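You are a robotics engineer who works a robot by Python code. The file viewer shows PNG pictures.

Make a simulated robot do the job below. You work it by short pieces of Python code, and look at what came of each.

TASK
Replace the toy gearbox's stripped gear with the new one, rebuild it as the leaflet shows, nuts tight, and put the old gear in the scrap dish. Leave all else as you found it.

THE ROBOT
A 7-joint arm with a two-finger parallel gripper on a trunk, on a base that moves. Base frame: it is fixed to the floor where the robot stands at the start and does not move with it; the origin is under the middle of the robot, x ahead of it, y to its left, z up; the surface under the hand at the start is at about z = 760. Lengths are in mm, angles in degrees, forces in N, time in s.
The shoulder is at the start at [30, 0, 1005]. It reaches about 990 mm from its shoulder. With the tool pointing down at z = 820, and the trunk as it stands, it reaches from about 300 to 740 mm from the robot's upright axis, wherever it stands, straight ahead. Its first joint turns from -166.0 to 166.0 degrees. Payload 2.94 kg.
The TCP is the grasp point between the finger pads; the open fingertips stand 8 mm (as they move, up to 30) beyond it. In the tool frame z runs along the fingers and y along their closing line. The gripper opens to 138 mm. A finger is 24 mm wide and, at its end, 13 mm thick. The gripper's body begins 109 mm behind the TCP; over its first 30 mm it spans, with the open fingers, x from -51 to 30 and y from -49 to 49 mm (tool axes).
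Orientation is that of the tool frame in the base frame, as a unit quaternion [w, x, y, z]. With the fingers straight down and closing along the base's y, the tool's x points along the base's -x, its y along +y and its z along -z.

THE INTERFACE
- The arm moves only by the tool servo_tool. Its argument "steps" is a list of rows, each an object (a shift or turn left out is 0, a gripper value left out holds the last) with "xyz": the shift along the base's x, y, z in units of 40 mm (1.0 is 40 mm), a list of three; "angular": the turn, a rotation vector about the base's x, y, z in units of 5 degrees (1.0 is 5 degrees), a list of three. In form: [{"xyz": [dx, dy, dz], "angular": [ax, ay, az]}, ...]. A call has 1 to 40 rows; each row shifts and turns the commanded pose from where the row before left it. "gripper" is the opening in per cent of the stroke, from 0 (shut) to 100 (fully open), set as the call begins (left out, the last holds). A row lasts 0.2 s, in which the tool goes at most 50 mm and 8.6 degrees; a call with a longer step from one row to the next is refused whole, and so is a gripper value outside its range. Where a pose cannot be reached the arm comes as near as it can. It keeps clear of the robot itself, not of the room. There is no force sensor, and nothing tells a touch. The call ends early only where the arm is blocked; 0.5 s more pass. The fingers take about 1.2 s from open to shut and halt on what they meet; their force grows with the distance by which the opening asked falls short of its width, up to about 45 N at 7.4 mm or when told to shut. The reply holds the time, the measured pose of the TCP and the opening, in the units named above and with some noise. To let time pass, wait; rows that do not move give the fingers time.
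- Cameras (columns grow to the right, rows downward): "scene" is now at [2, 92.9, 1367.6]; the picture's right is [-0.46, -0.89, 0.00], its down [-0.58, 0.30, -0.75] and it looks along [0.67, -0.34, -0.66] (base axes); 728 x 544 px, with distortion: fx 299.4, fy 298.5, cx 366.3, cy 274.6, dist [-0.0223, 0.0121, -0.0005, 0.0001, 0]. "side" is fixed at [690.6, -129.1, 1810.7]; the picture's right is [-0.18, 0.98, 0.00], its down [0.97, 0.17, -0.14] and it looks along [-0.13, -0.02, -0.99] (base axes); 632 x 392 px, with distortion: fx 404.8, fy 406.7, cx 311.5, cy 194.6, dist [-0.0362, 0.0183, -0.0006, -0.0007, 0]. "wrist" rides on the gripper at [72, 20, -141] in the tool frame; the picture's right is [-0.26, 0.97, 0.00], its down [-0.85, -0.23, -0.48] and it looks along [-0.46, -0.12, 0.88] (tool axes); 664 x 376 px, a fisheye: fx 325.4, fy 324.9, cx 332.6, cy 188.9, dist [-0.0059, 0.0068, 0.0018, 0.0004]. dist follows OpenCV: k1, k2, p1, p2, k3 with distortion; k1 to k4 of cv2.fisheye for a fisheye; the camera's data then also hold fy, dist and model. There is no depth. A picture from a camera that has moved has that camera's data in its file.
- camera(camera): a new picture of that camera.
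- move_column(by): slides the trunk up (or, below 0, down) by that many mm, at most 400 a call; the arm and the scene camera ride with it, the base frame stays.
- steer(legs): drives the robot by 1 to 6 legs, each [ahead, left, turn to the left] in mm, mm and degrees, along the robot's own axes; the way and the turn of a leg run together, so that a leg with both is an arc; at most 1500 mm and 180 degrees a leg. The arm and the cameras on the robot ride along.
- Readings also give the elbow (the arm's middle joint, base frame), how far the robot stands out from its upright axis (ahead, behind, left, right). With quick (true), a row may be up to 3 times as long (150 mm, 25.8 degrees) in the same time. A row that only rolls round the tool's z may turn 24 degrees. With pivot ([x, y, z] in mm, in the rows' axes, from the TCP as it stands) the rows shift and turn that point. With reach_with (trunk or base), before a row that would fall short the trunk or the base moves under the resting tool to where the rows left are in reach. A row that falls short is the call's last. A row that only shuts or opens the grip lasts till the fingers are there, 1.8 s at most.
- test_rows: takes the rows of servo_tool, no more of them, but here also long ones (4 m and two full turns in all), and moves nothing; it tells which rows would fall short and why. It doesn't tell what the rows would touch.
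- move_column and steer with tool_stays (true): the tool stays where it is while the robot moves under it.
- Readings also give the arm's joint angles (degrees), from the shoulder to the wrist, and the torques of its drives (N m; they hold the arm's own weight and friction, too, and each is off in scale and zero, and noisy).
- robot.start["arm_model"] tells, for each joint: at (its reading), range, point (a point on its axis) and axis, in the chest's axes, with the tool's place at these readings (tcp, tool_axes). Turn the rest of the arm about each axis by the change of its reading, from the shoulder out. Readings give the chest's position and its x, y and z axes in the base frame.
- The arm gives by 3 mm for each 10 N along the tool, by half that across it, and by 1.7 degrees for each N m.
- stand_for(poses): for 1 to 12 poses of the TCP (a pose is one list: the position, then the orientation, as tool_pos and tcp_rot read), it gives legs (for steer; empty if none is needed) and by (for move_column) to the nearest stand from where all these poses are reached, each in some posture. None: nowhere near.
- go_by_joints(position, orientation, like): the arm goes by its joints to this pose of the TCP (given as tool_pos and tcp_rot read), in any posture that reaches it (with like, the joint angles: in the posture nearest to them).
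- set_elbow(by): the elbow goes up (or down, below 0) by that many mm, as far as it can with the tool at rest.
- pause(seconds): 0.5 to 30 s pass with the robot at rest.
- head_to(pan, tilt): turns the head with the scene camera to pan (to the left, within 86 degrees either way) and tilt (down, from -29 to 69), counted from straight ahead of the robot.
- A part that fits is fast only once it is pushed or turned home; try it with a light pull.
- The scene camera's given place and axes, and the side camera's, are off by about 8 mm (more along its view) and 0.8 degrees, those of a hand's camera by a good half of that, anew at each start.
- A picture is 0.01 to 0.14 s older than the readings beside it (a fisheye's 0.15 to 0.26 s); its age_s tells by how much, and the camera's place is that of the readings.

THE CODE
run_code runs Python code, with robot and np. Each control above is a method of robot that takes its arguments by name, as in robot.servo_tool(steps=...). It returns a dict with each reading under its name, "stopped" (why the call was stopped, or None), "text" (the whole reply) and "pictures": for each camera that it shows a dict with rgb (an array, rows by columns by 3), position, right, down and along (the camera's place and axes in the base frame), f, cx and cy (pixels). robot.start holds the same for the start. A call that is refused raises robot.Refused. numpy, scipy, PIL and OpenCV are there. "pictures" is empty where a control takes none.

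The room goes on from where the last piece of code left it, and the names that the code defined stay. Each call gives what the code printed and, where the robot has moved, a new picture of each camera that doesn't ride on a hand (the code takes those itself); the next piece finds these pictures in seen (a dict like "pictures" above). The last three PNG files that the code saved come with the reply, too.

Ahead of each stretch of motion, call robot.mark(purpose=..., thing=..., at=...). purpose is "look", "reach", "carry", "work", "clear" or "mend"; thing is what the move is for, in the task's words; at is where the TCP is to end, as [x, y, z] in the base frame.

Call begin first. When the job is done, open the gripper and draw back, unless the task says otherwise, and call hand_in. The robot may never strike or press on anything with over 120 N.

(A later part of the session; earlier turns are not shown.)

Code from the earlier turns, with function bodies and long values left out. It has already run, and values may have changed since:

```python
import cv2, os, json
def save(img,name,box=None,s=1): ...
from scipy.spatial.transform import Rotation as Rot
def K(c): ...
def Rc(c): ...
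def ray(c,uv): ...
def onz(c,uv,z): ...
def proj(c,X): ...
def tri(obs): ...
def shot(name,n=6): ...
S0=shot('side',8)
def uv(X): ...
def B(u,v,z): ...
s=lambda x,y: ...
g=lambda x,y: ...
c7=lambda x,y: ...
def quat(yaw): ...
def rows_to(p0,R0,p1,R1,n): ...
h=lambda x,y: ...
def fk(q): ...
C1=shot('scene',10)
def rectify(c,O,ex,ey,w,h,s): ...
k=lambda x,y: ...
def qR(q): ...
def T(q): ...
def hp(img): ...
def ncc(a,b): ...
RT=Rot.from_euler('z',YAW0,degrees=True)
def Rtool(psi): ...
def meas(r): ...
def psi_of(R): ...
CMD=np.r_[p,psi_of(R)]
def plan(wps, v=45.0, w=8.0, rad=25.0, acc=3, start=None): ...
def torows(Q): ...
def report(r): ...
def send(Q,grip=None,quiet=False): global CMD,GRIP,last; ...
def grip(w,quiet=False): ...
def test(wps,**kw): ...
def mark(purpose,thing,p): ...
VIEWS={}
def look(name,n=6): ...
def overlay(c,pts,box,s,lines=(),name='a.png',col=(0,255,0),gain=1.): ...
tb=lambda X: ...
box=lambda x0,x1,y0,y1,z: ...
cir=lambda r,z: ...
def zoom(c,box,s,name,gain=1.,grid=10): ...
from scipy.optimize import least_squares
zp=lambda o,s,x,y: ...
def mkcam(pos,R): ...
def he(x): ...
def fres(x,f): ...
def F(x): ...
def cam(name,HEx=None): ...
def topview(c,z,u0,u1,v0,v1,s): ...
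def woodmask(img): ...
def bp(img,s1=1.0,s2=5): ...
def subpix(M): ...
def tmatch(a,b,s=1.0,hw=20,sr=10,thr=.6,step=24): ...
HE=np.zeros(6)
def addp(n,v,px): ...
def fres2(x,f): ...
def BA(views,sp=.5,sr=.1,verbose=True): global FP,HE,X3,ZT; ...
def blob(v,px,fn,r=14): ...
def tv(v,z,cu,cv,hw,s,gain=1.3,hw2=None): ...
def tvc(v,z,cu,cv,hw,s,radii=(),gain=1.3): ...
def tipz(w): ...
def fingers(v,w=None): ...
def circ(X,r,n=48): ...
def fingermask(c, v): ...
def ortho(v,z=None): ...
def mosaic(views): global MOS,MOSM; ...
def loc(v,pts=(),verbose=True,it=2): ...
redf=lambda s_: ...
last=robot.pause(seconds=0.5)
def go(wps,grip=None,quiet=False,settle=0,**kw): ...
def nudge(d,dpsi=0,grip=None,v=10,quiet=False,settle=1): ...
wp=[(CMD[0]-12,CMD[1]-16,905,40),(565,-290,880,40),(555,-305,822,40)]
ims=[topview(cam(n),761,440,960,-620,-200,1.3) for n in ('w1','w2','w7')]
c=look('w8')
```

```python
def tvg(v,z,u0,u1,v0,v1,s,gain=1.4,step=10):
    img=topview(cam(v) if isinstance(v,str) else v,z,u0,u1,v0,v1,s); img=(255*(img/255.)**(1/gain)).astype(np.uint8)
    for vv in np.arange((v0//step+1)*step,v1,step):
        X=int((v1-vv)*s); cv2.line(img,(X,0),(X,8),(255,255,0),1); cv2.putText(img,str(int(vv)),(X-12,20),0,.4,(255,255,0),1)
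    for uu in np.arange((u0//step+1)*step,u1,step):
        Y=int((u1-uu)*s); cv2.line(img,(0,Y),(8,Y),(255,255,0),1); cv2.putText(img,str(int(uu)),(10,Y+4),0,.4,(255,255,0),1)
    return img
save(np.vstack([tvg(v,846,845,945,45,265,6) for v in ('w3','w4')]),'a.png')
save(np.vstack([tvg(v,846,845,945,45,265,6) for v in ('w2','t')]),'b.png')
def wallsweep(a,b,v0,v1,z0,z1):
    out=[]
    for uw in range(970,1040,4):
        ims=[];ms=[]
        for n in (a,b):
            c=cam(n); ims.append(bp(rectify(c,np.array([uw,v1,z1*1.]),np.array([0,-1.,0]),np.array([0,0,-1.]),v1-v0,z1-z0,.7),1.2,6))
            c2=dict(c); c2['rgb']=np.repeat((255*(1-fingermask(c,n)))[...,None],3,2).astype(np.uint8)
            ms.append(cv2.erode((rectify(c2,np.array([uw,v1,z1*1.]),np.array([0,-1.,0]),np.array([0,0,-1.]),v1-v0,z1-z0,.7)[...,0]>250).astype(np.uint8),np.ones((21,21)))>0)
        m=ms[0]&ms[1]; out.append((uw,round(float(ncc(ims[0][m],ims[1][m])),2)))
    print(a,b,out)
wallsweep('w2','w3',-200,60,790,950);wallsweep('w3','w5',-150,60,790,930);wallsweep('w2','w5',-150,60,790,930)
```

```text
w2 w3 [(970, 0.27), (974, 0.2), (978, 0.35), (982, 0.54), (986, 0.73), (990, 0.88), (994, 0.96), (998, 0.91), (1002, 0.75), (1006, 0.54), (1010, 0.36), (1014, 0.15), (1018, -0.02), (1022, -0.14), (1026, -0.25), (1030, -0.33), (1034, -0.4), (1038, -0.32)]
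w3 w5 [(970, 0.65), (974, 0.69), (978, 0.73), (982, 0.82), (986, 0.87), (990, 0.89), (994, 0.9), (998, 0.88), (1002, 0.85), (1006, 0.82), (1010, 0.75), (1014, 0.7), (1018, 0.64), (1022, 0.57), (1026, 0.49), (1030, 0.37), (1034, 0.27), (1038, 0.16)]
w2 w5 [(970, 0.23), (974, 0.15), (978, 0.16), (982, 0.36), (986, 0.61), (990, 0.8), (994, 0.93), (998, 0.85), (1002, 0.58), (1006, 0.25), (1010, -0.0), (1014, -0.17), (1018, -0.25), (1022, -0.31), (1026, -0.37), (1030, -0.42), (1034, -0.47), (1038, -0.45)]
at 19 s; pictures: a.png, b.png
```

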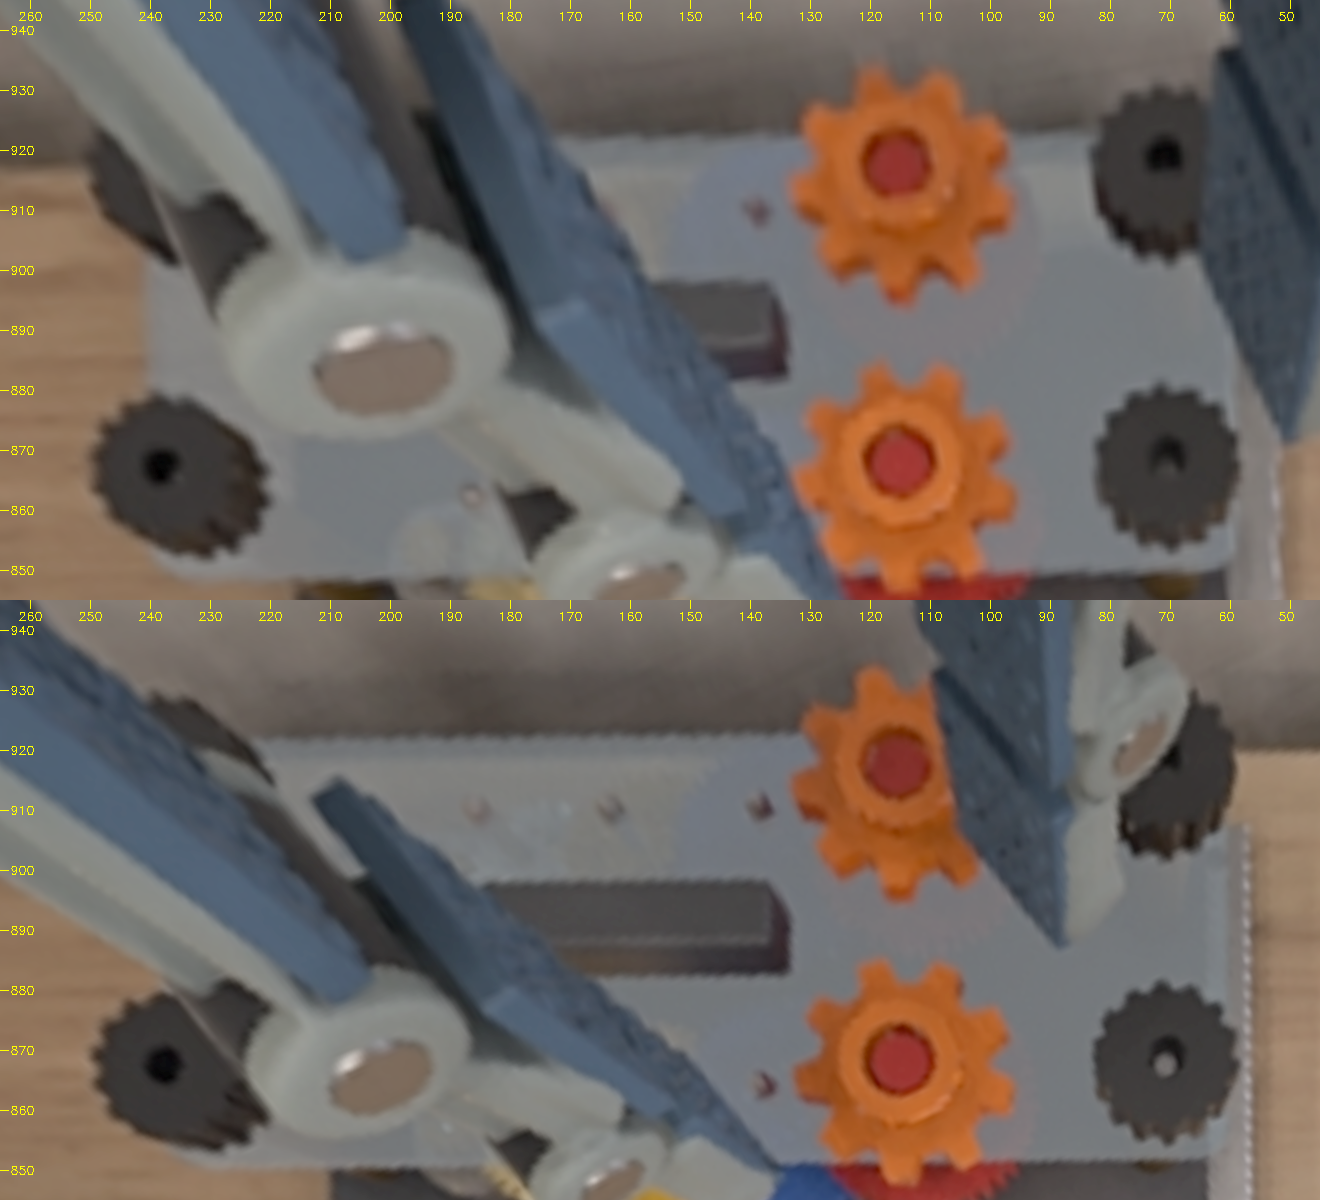

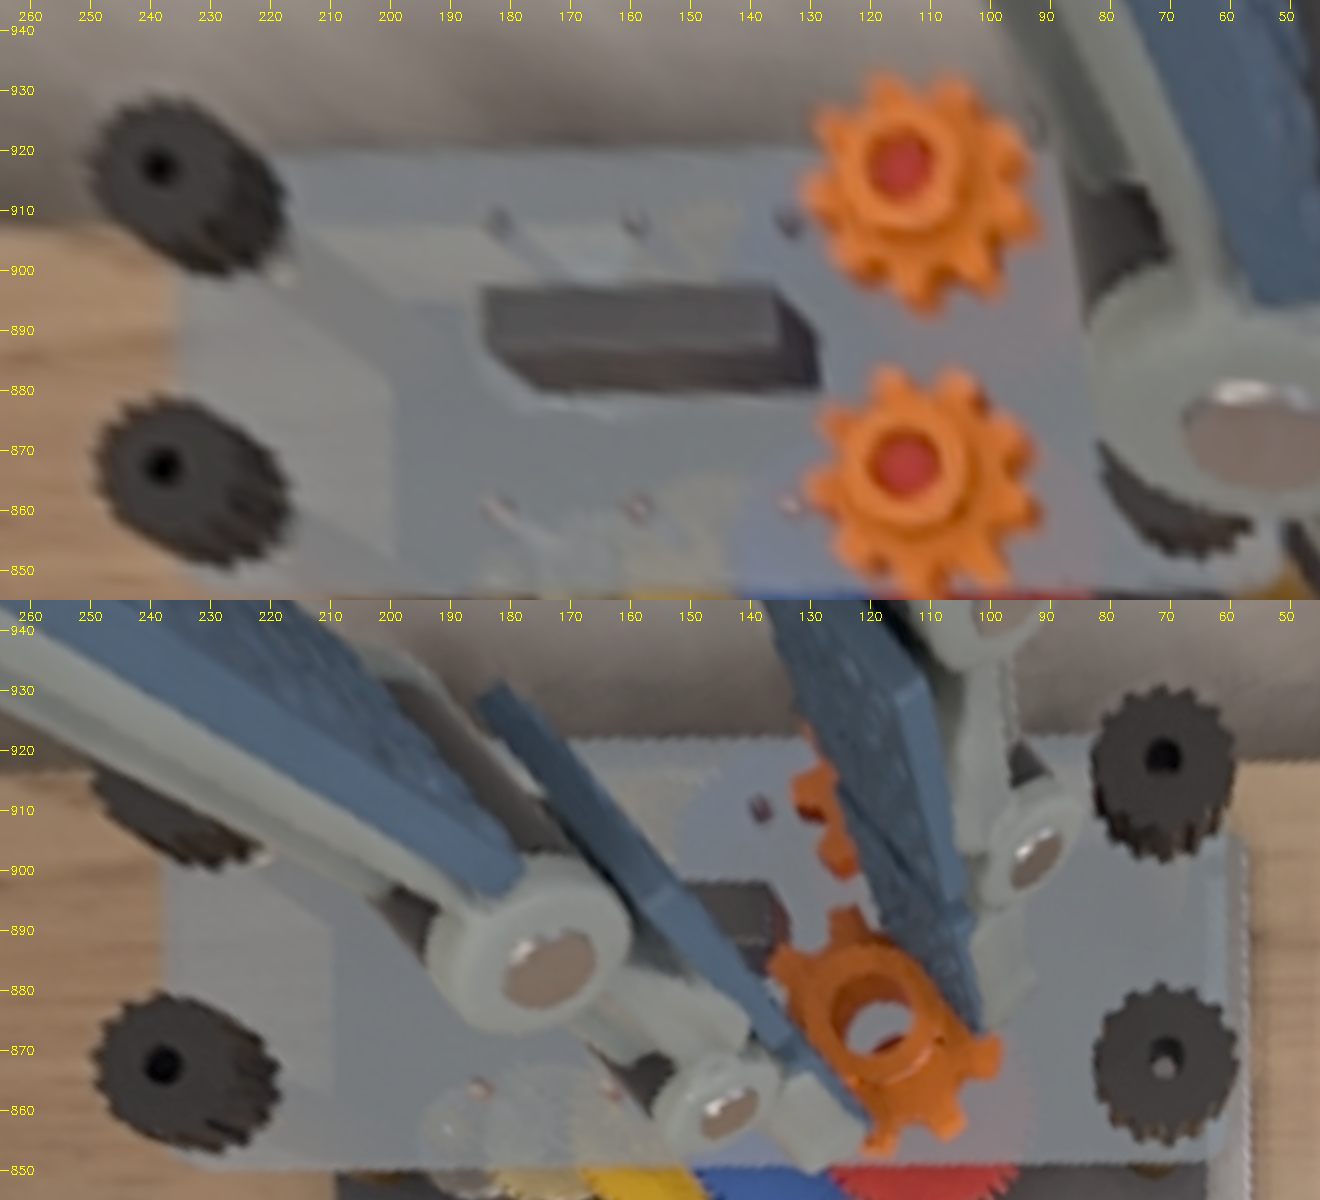

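```python
SPOT={}
SPOT['wheelN']=dict(cmd=CMD.copy(),p=meas(last)[0])
mark('clear','near orange wheel',(555,-305,830))
nudge([0,0,1.3],grip=28,settle=1)
look('wheelN_rel')
mark('reach','far orange wheel',(919,116,870))
wp=[(555,-305,870,38),(880,70,905,3),(918.3,117.2,885,0)]
test(wp,rad=40)
go(wp,settle=1,rad=40)
look('w9');tip=loc('w9')
px,rr=blob('w9',proj(cam('w9'),X3['wheelF']),redf); print(px,rr,onz(cam('w9'),px,843.6))
overlay(cam('w9'),[],(260,100,420,230),8,fingers('w9')+[circ(X3['wheelF']+[0,0,.8],10)],'a.png',gain=1.3)
zoom(VIEWS['wheelN_rel'],(260,90,420,230),5,'b.png',1.3)
```

```text
t 19.4 cmd [ 555.  -305.   799.8   40. ] err [-0.04 -0.79  0.8 ] rot [-0.03  0.25  0.07] w 27.4 stop None 
   q [64.6, 48.2, 15.6, 97.8, -19.9, 36.8, -77.6] tq [0.38, -13.87, 2.06, -3.69, -0.06, -0.05, 0.06]
every row is in reach
t 23.2 cmd [918.3 117.2 885.    0. ] err [ 0.98  0.37 -0.4 ] rot [-0.2  -0.16  0.07] w 27.4 stop None 
   q [3.2, 63.5, 9.9, 47.7, -9.8, 69.3, 4.9] tq [0.74, -19.51, 1.81, -6.01, -0.03, -0.04, 0.02]
w9 n 102 rms 0.53 corr [-0.63 -2.36 -0.16  0.06  0.14  0.05] sd [0.08 0.07 0.12] 
    TCP [918.65 115.21 884.44] tip [918.66 115.14 854.44] rot [-0.14 -0.02  0.12] true-cmd [ 0.35 -1.99 -0.56]
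[340.94 157.39] 7.603488217793921 [918.94 116.37 843.6 ]
at 23 s; pictures: scene, side, a.png, b.png
```

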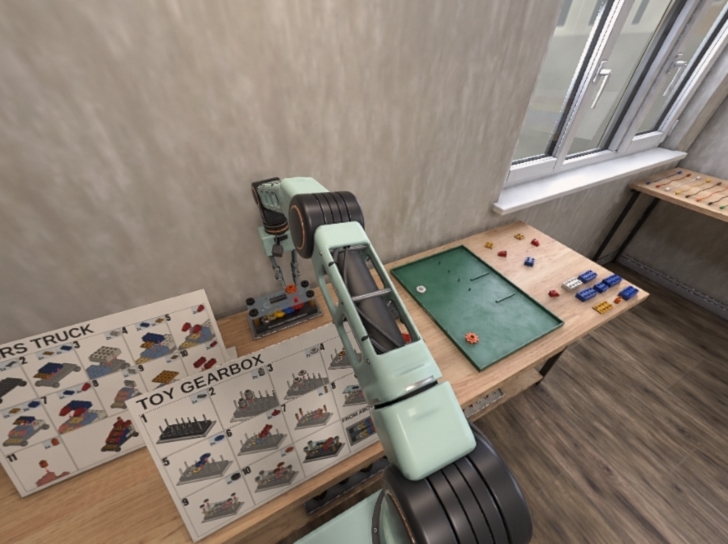

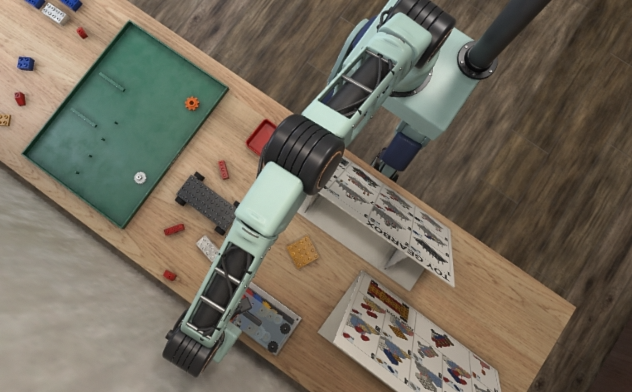

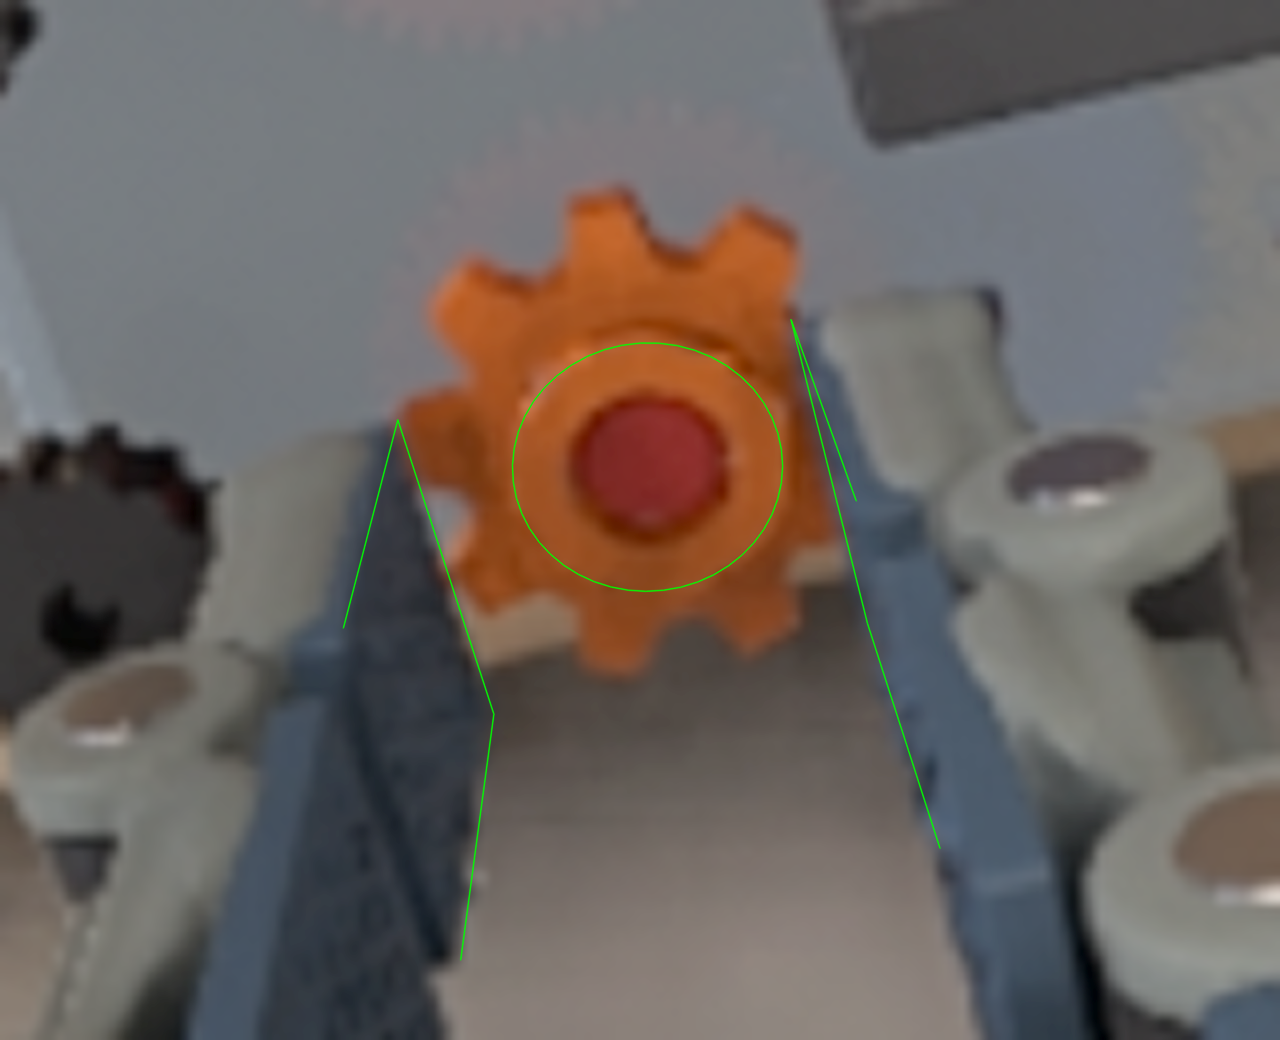

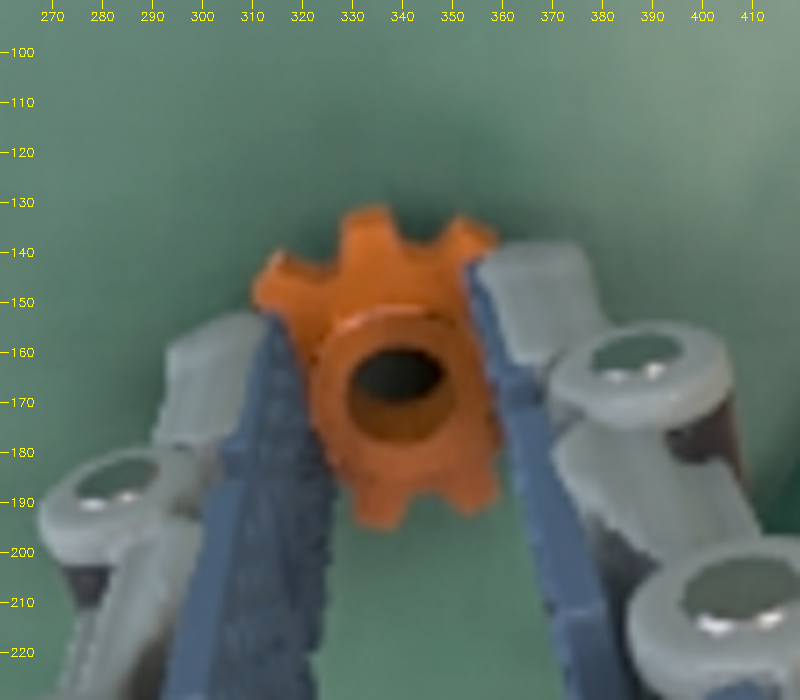

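```python
nudge(np.array([918.94,116.37,840.5])-tip,v=8,settle=0)
grip(0)
look('wheelF_g');loc('wheelF_g')
mark('work','far orange wheel',(919,116.4,892))
nudge([0,0,21],v=7)
look('wheelF_up');loc('wheelF_up')
save(np.hstack([zoom(VIEWS[v],(285,100,405,230),6,None,1.3) for v in ('wheelF_g','wheelF_up')]),'a.png')
save(VIEWS['wheelF_up'],'b.png',None,2.2)
```

```text
t 24.1 cmd [918.58 118.43 871.06   0.  ] err [ 1.75 -2.13  0.44] rot [-0.2  -0.16  0.07] w 27.4 stop None 
   q [3.2, 64.5, 9.8, 48.2, -9.8, 67.8, 5.0] tq [0.82, -18.98, 1.52, -5.69, -0.07, -0.03, 0.02]
t 25.0 cmd [918.58 118.43 871.06   0.  ] err [ 1.61 -2.31  0.44] rot [-0.17 -0.27  0.07] w 20.9 stop None 
   q [3.2, 64.4, 9.9, 48.3, -9.8, 67.8, 5.0] tq [0.19, -19.24, 1.52, -6.21, -0.05, 0.03, 0.08]
wheelF_g n 101 rms 0.45 corr [-0.5   0.44 -0.4   0.11  0.04  0.1 ] sd [0.07 0.07 0.12] 
    TCP [919.69 116.56 871.1 ] tip [919.81 116.53 841.1 ] rot [-0.06 -0.24  0.17] true-cmd [ 1.11 -1.87  0.05]
t 26.3 cmd [918.58 118.43 892.06   0.  ] err [ 0.02 -1.29  0.14] rot [-0.17 -0.27  0.07] w 20.9 stop None 
   q [3.1, 62.7, 9.9, 48.1, -9.6, 69.7, 4.9] tq [0.26, -18.9, 1.58, -6.38, -0.05, 0.1, 0.04]
wheelF_up n 111 rms 0.49 corr [ 0.35  0.08  1.18  0.12 -0.02  0.11] sd [0.08 0.07 0.11] 
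    TCP [918.95 117.21 893.38] tip [919.1  117.19 863.38] rot [-0.05 -0.29  0.18] true-cmd [ 0.37 -1.21  1.33]
at 26 s; pictures: scene, side, a.png, b.png
```

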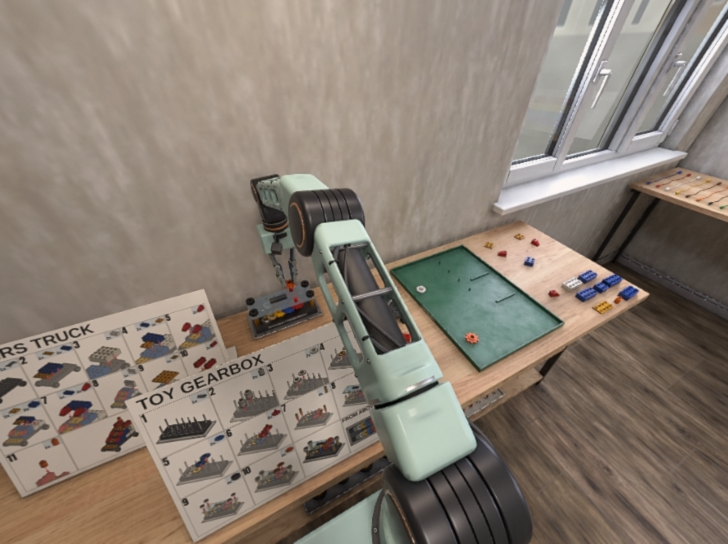

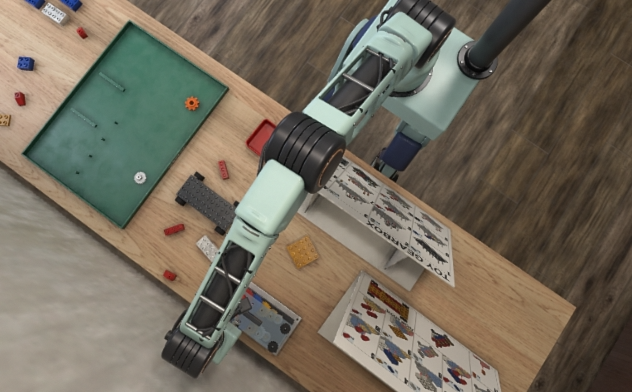

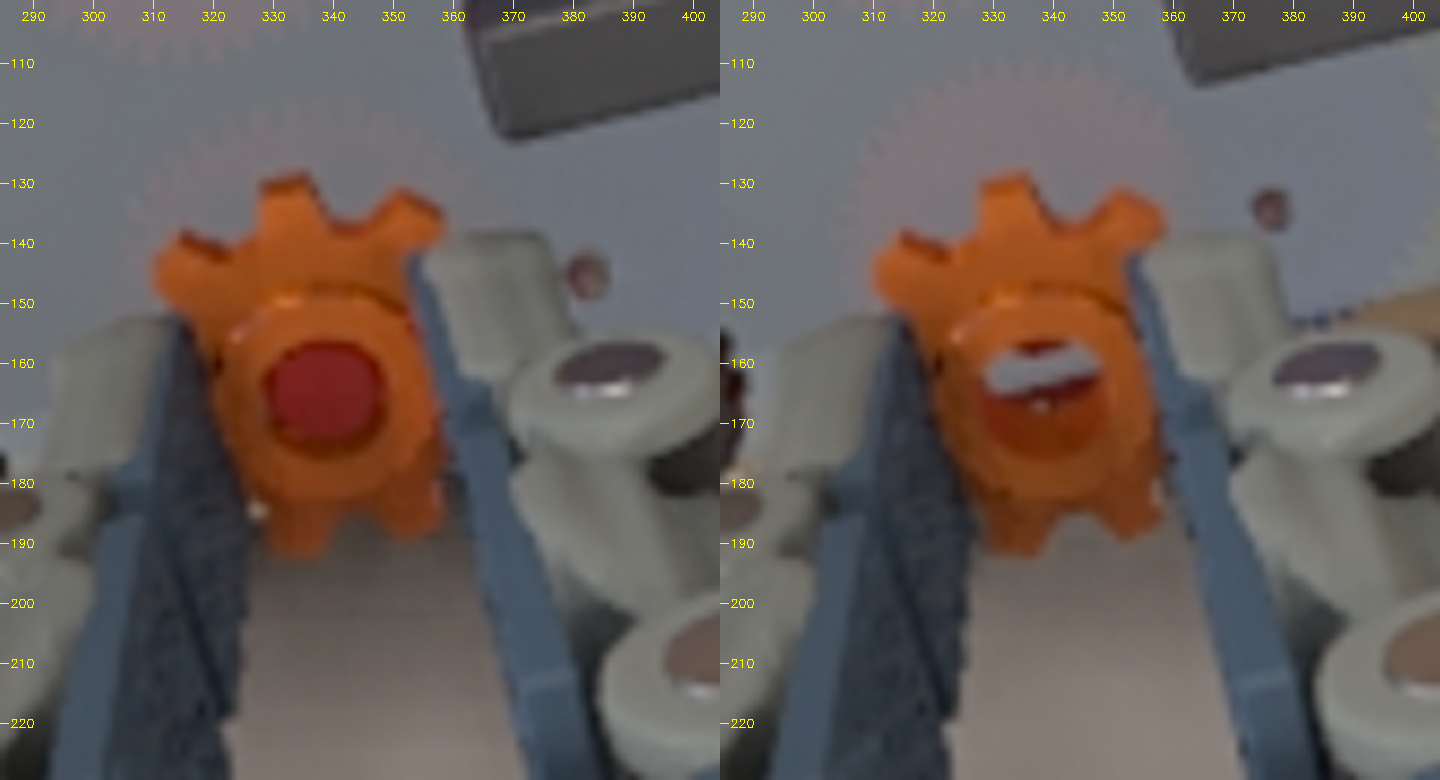

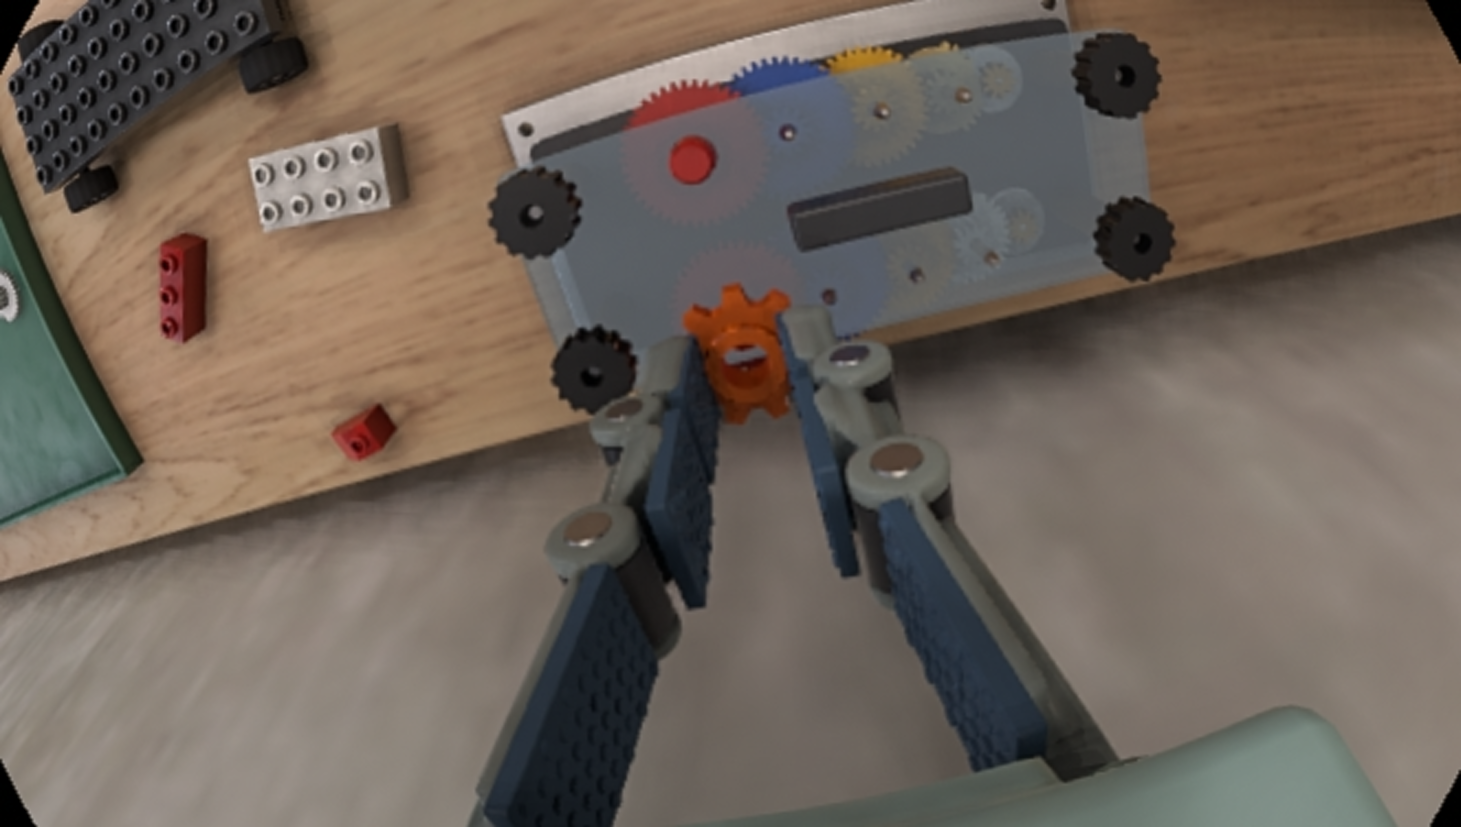

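```python
mark('carry','far orange wheel',(615,-305,800))
wp=[(CMD[0]-14,CMD[1]-18,905,0),(622,-295,870,0),(615,-305,806,0,25),(615,-305,799.8,0,5)]
go(wp,settle=1,rad=40)
c=look('wheelF_set'); zoom(c,(260,90,420,230),5,'a.png',1.3)
SPOT['wheelF']=dict(cmd=CMD.copy(),p=meas(last)[0])
```

```text
t 30.3 cmd [ 615.  -305.   799.8    0. ] err [ 1.2  -0.98  3.4 ] rot [-0.16  0.2   0.07] w 20.9 stop None 
   q [53.8, 51.7, 8.2, 88.1, -10.0, 41.0, -40.9] tq [-0.68, -14.05, 1.72, -4.27, 0.07, -0.2, 0.06]
at 30 s; pictures: scene, side, a.png
```

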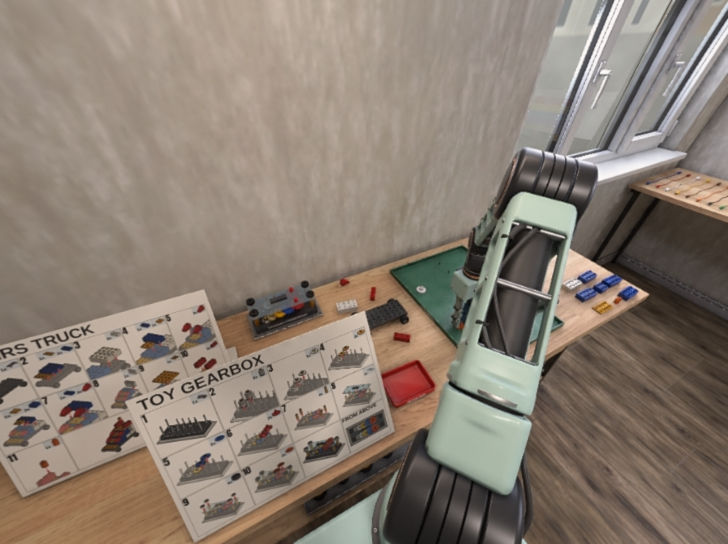

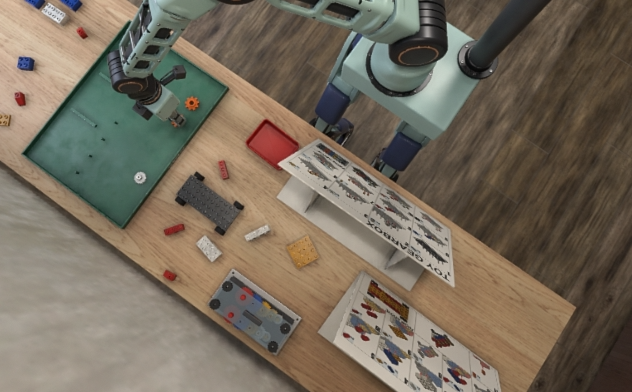

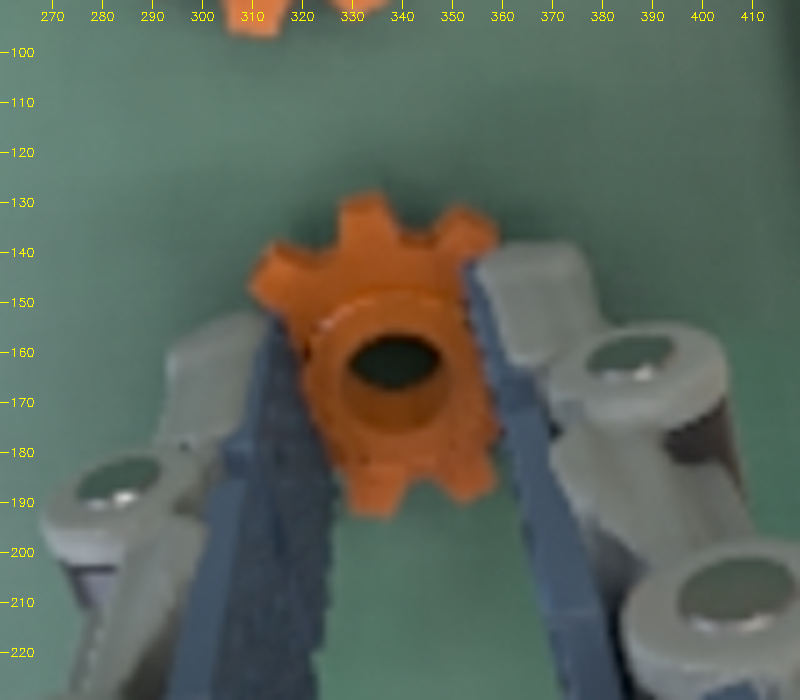

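```python
def totable(c):
    d=dict(c)
    for k_ in ('position','right','down','along'): d[k_]=RT.inv().apply(c[k_])
    return d
def adjust(c,x):
    d=dict(c);R=Rot.from_rotvec(x[3:],degrees=True);d['position']=c['position']+x[:3]
    for k_ in ('right','down','along'): d[k_]=R.apply(c[k_])
    return d
def calib(c,obs):
    c=totable(c)
    so=least_squares(lambda x:np.r_[np.ravel([proj(adjust(c,x),X)-np.array(px) for X,px in obs])/.35,x[:3]/9,x[3:]/.8],np.zeros(6))
    print(so.x,so.fun[:-6]*.35); return so.x
NUT={'NR':np.array([869.3,70.7,846.]),'FR':np.array([919.2,71.1,846.]),'NL':np.array([867.3,237.8,846.]),'FL':np.array([917.3,238.3,846.])}
ng=tri([(cam('w1'),(387.5,241.3)),(cam('w2'),zp((0,0),2.2,356,304)),(cam('w3'),zp((0,0),2.2,99,106))]);print('new gear',ng)
ob=[(NUT['NR']-[0,0,4],g(291,282)),(NUT['FR']-[0,0,4],g(179,443)),(NUT['NL']-[0,0,4],g(812,662)),(NUT['FL']-[0,0,4],g(700,824)),(X3['wheelN'],g(428,385)),(X3['wheelF'],g(314,546)),(X3['screwR'],g(344,160)),(X3['screwL'],g(921,580)),(ng[0],(139.9,177.4))]
S3=shot('side',6);C3=shot('scene',6)
px,rr=None,None
VIEWS['S3']=S3;VIEWS['C3']=C3
orf=lambda s_:(s_[...,0]>1.6*s_[...,1])
pw,_=blob('S3',(192,103),orf,12);pc,_=blob('C3',(472,338),orf,12);print(pw,pc)
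ob.append((np.array([555,-305.5,769]),pw))
xs=calib(S0,ob); SC=adjust(totable(S0),xs)
obc=[(NUT['NR'],k(900,275)),(NUT['FR'],k(836,155)),(NUT['NL'],k(224,500)),(NUT['FL'],k(185,366)),(X3['wheelN'],k(728,330)),(X3['wheelF'],k(668,203)),(X3['screwR'],k(1020,510)),(X3['screwL'],k(252,790)),(ng[0],(421,289)),(np.array([555,-305.5,769]),pc)]
xc=calib(C1,obc); CC=adjust(totable(C1),xc)
print('truck corner',tri([(SC,s(802,822)),(CC,(204.5,289.5))]))
print('gb leaflet corner',tri([(SC,s(668,391)),(CC,(365,311))]))
S3c=dict(SC);S3c['rgb']=S3['rgb']
p,R=meas(last); tb=lambda X:p+R.apply(np.array(X,float))
overlay(S3c,[tb(he(HE)[0])],(120,30,210,140),9,[cir(90,-150),cir(100,-150),cir(90,-170)] if 0 else [tb([[r_*np.cos(a),r_*np.sin(a),z_] for a in np.linspace(-.3,.9,20)]) for r_,z_ in ((80,-155),(90,-155),(100,-155))],'a.png',gain=1.5)
zoom(S3,(310,260,380,360),9,'b.png')
zoom(C3,(180,275,240,335),10,'c.png')
```

```text
new gear (array([ 794.8 , -294.02,  765.45]), [array([ 0.2, -0.3]), array([-0.4,  0.2]), array([0.1, 0.2])])
[191.74 103.23] [461.   326.78]
[ 4.77  1.83  5.43  0.33 -0.1   0.14] [ 0.05  0.16 -0.11 -0.03 -0.14 -0.18 -0.17 -0.01  0.05 -0.04  0.06  0.07  0.07  0.14  0.21  0.03  0.05 -0.02 -0.06 -0.09]
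[-53.64  18.93  -4.46   0.56  -2.32  -0.84] [-1.39 -0.98 -1.21  0.06  1.47 -0.68  1.22  0.25 -0.63 -0.13 -0.43  1.13 -0.7  -0.34  1.72 -0.42 -5.07 -2.45  4.08  3.38]
truck corner (array([ 800.88,  320.77, 1019.46]), [array([0.8, 0.6]), array([ 0.8, -0.2])])
gb leaflet corner (array([578.7 ,  19.42, 994.36]), [array([-1.3, -1.4]), array([-1.7,  0.6])])
at 30 s; pictures: a.png, b.png, c.png
```

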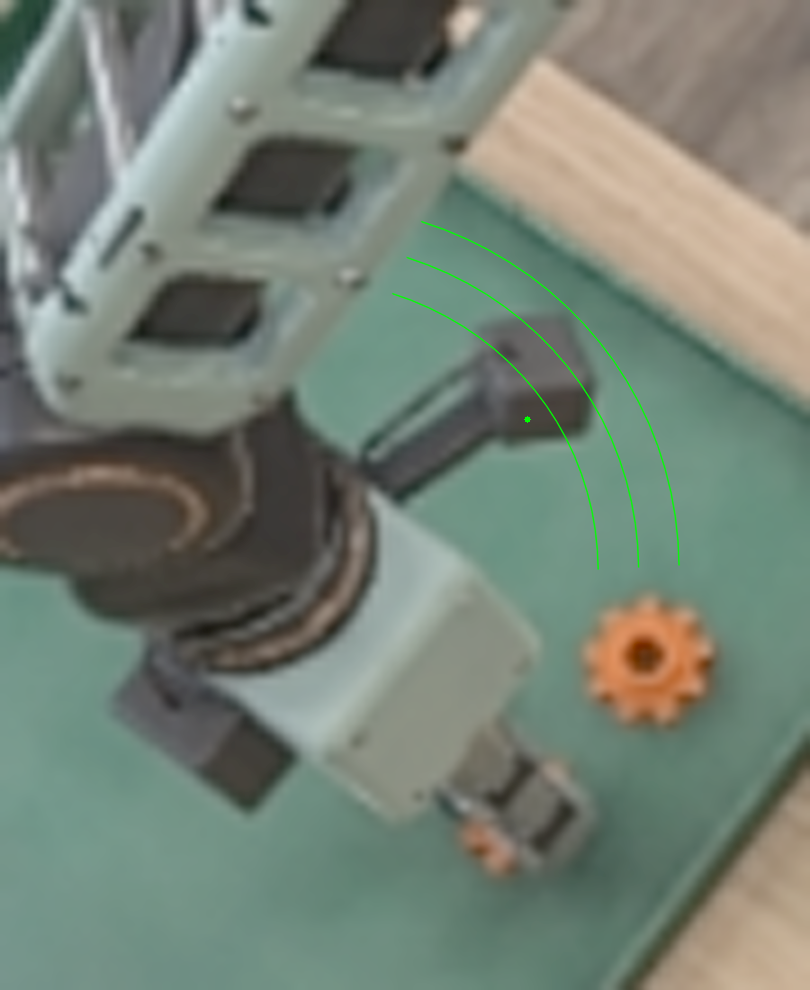

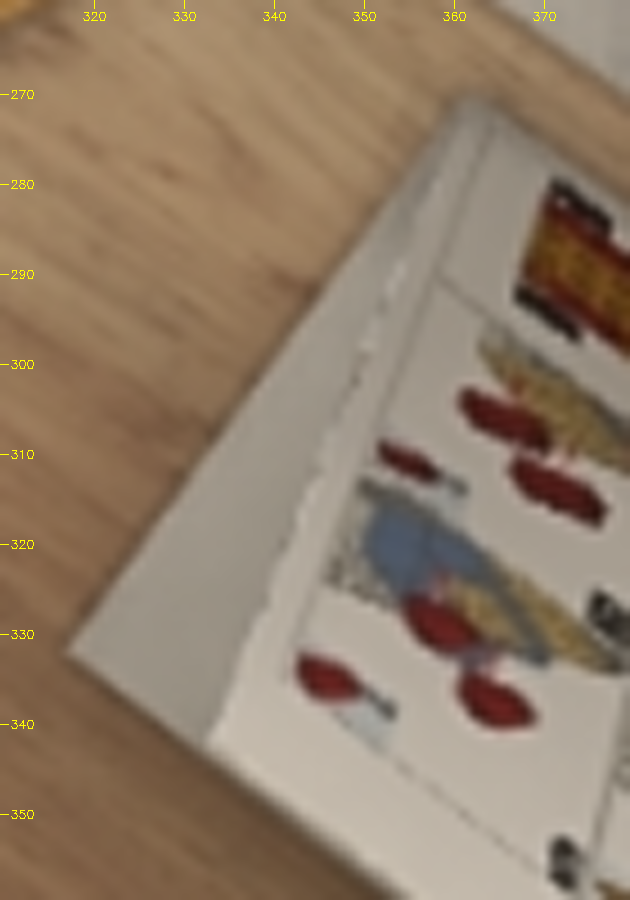

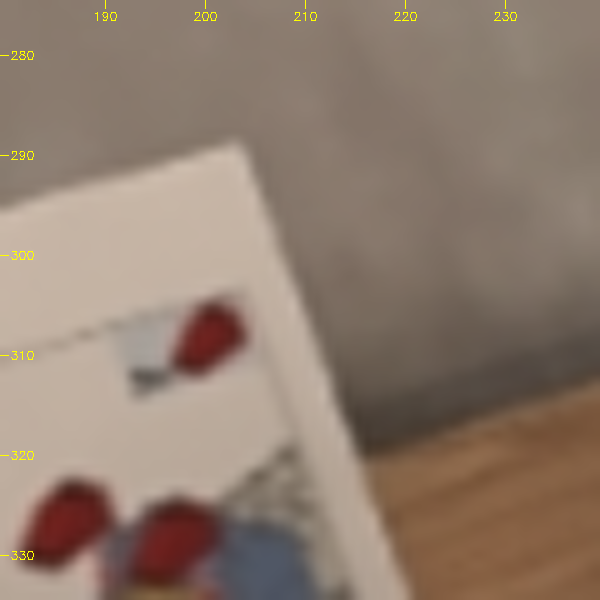

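```python
xc=calib(C1,obc[:-1]); CC=adjust(totable(C1),xc)
print('truck corner',tri([(SC,(332.3,342)),(CC,(203.5,288.5))]))
mark('clear','far orange wheel',(615,-305,830))
nudge([0,0,1.5],grip=33,settle=1)
mark('reach','near right nut',(869.3,70.7,865))
wp=[(615,-305,865,-12),(845,35,900,-140),(869,72,884,-150)]
test(wp,rad=40,w=8.4)
go(wp,settle=1,rad=40,w=8.4)
look('n1');tip=loc('n1')
overlay(cam('n1'),[],(260,100,420,230),6,fingers('n1')+[circ(NUT['NR'],12),circ(NUT['NR'],3)],'a.png',gain=1.6)
save(VIEWS['n1'],'b.png',None,2.2)
```

```text
[1.8  2.49 3.15 0.37 0.34 0.49] [-0.22 -0.43 -0.04 -0.42  0.1  -0.29 -0.04 -0.45 -0.13  0.37  0.1   0.59  0.26  0.57  0.04  0.22 -0.1  -0.14]
truck corner (array([ 801.49,  314.74, 1025.34]), [array([-0.2, -0.2]), array([-0.3,  0.1])])
t 30.9 cmd [ 615.  -305.   801.3    0. ] err [ 0.1  -0.06  0.6 ] rot [-0.16  0.2   0.07] w 32.4 stop None 
   q [53.8, 51.5, 8.2, 88.5, -10.0, 40.7, -40.8] tq [0.19, -15.89, 1.54, -4.83, -0.03, 0.09, 0.08]
every row is in reach
t 35.9 cmd [ 869.   72.  884. -150.] err [-0.35 -1.09 -0.9 ] rot [ 0.15 -0.05  0.06] w 33.0 stop None 
   q [-9.4, 55.5, -24.0, 67.5, 22.6, 61.4, 134.2] tq [0.64, -18.12, -1.83, -5.46, -0.01, -0.09, 0.01]
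n1 n 159 rms 0.62 corr [ 0.87 -1.54  1.19 -0.04  0.01 -0.04] sd [0.04 0.05 0.04] 
    TCP [869.51  69.38 884.29] tip [869.53  69.43 854.29] rot [ 0.11 -0.04  0.02] true-cmd [ 0.51 -2.62  0.29]
at 36 s; pictures: scene, side, a.png, b.png
```

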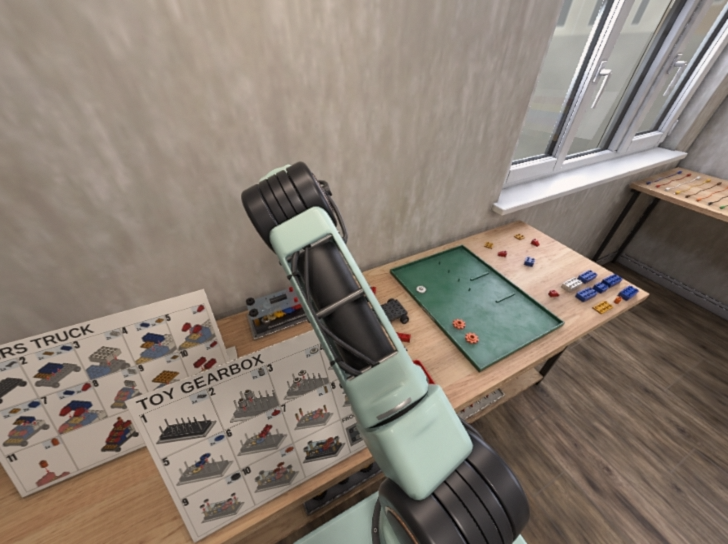

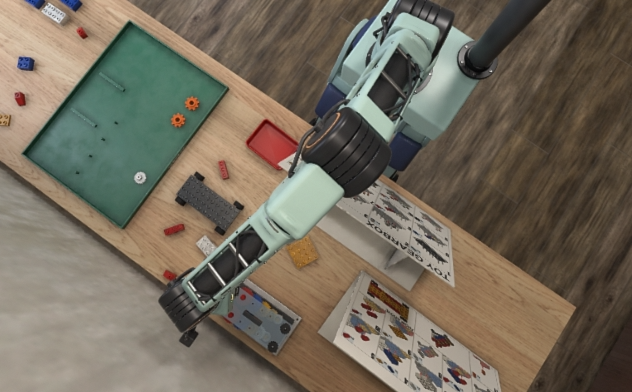

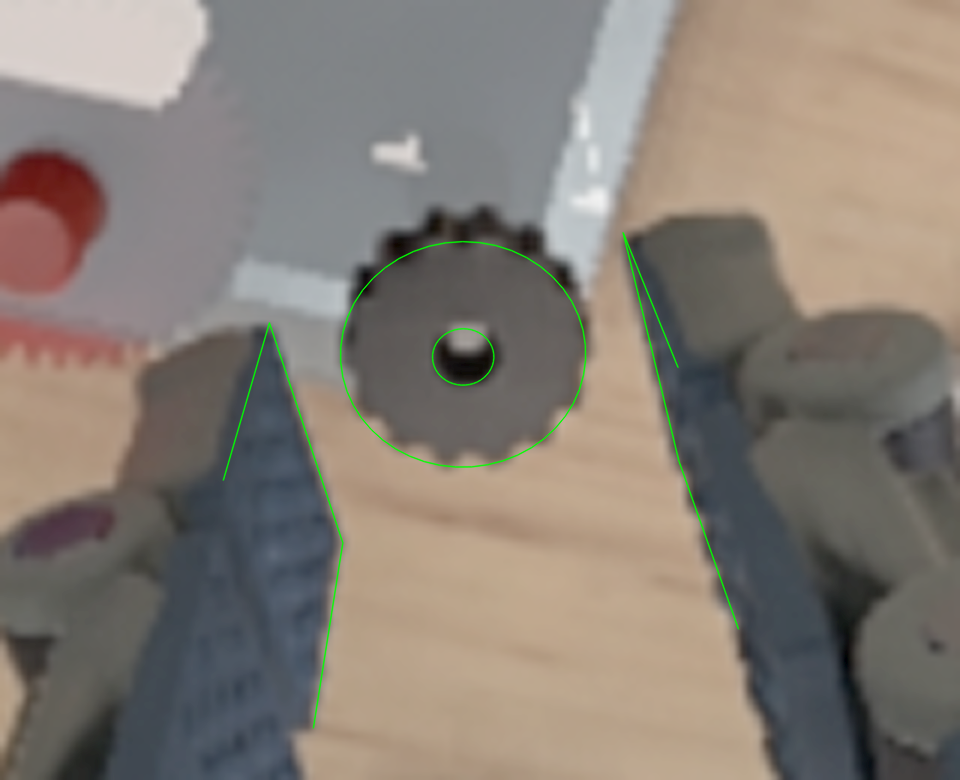

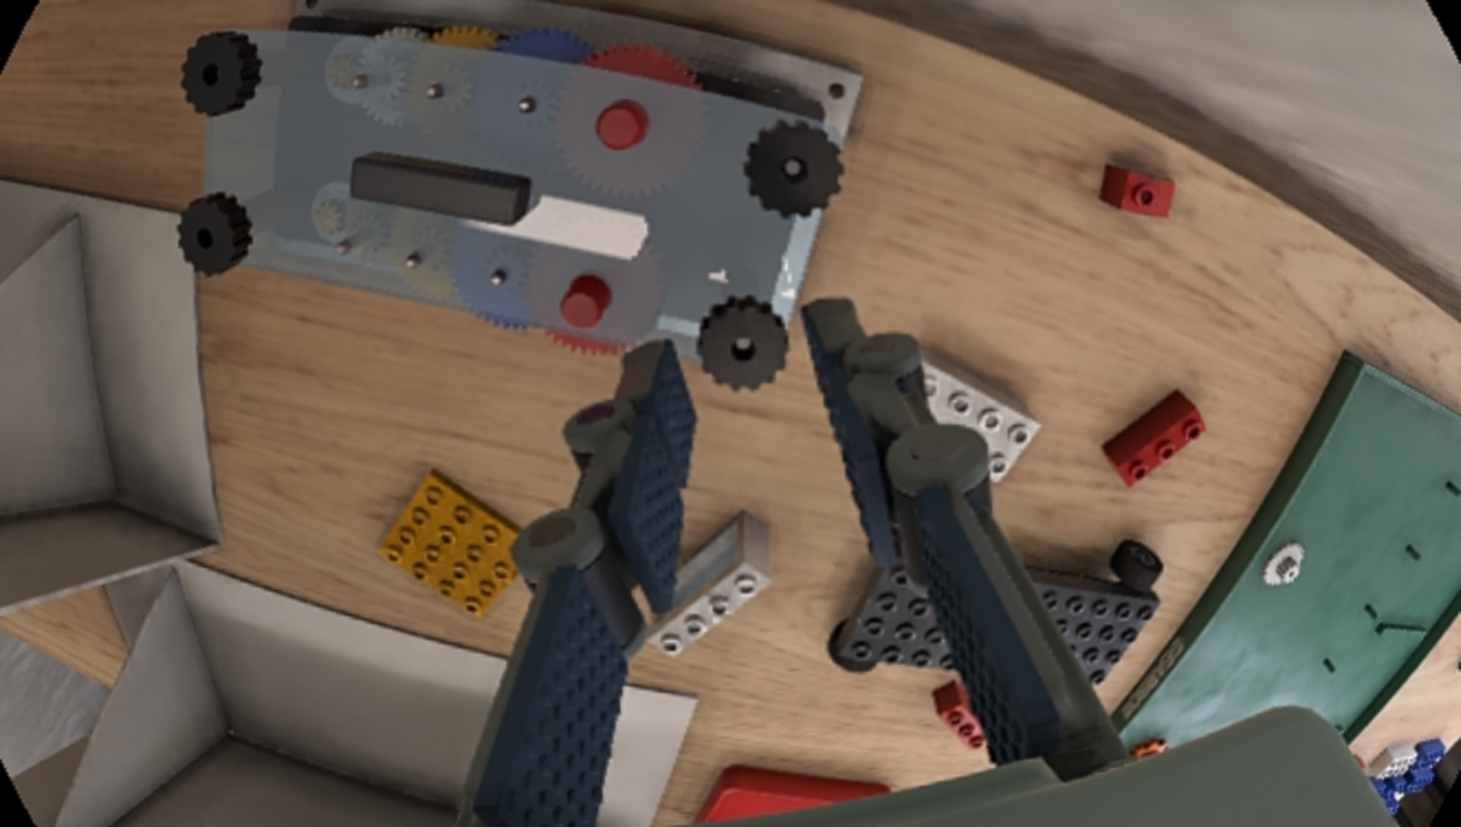

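```python
from scipy.ndimage import map_coordinates
from scipy.optimize import minimize
def samp(c,X,img=None):
    uvp=proj(c,X.reshape(-1,3)); img=c['rgb'].astype(np.float32) if img is None else img
    return np.stack([map_coordinates(img[...,i],[uvp[:,1],uvp[:,0]],order=1,mode='nearest') for i in range(img.shape[2])],-1).reshape(X.shape[:-1]+(-1,))
def up(c,k_=3):
    d=dict(c); d['rgb']=cv2.resize(np.sqrt(c['rgb'].astype(np.float32)),None,fx=k_,fy=k_,interpolation=cv2.INTER_CUBIC)
    for a in('f','fy'): d[a]=c[a]*k_
    for a in('cx','cy'): d[a]=(c[a]+.5)*k_-.5
    return d
def cfit(c,X,r,sr=1.5,arc=None,freer=0,dr=.35,pw=.5):
    # centre of a level circle at height X[2]; arc: (centre azimuth, half width) in degrees
    if isinstance(c,str): c=cam(c)
    cu=up(c); a=np.radians(np.arange(0,360,5.) if arc is None else arc[0]+np.arange(-arc[1],arc[1]+1,5.)); D=np.c_[np.cos(a),np.sin(a),0*a]
    def sc(x):
        C=np.array([X[0]+x[0],X[1]+x[1],X[2]]); rr=r+(x[2] if freer else 0)
        S=samp(cu,np.stack([C+D*(rr+dr),C+D*(rr-dr)]),cu['rgb']); return -np.mean(np.linalg.norm(S[0]-S[1],axis=1)**pw)
    gs=[(a_,b_,c_) for a_ in np.arange(-sr,sr+.01,.3) for b_ in np.arange(-sr,sr+.01,.3) for c_ in (np.arange(-freer,freer+.01,.3) if freer else [0])]
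    x=np.array(min(gs,key=sc)); x=minimize(sc,x,method='Nelder-Mead',options=dict(initial_simplex=x+np.r_[np.zeros((1,3)),np.eye(3)*.15],xatol=.01,fatol=1e-4)).x
    return np.array([X[0]+x[0],X[1]+x[1],X[2]]),r+(x[2] if freer else 0)
for n in NUT:
    ob=[]
    for v in ('w3','w4','t','wheelF_up','w9','n1'):
        c=cam(v);px=proj(c,NUT[n])
        if not(5<px[0]<659 and 5<px[1]<371) or fingermask(c,v)[int(px[1]),int(px[0])]: continue
        X,rr=cfit(c,NUT[n],2.7,sr=.9,freer=.3); print(n,v,X,round(rr,2)); ob.append((c,proj(c,X)))
    if len(ob)>1: print(n,tri(ob))
print(last['elbow'],RT.inv().apply(last['elbow']))
```

```text
NR w3 [870.48  69.88 846.  ] 1.8
NR w4 [869.2  70.3 846. ] 3.01
NR t [869.02  70.63 846.  ] 3.07
NR wheelF_up [869.33  70.98 846.  ] 2.96
NR w9 [869.27  71.   846.  ] 3.13
NR n1 [869.82  70.4  846.  ] 3.13
NR (array([869.61,  70.42, 845.36]), [array([ 0.8, -1.2]), array([0.1, 0.4]), array([-0.5,  0.4]), array([-0.4,  0.5]), array([-0.4,  0.6]), array([-0.1, -0.1])])
FR t [918.93  71.13 846.  ] 2.88
FR n1 [920.17  70.61 846.  ] 2.46
FR (array([919.97,  70.73, 844.46]), [array([-0.5, -0.1]), array([-0.6, -0.1])])
NL t [867.4  237.74 846.  ] 2.96
NL wheelF_up [867.78 238.52 846.  ] 3.15
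NL w9 [867.76 238.62 846.  ] 3.14
NL n1 [867.98 237.58 846.  ] 2.91
NL (array([867.76, 238.77, 845.11]), [array([0.2, 0.2]), array([-0.4, -0.2]), array([-0.6, -0.1]), array([-0.5, -0.3])])
FL wheelF_up [917.95 239.48 846.  ] 2.76
FL w9 [917.88 239.65 846.  ] 2.86
FL n1 [917.8  238.08 846.  ] 3.02
FL (array([917.92, 239.46, 845.47]), [array([-0.4, -0.3]), array([-0.7, -0.1]), array([-1. , -0.4])])
[565.3, -106.9, 1294.6] [ 556.89  144.45 1294.6 ]
at 36 s; pictures: none, as the robot has not moved
```

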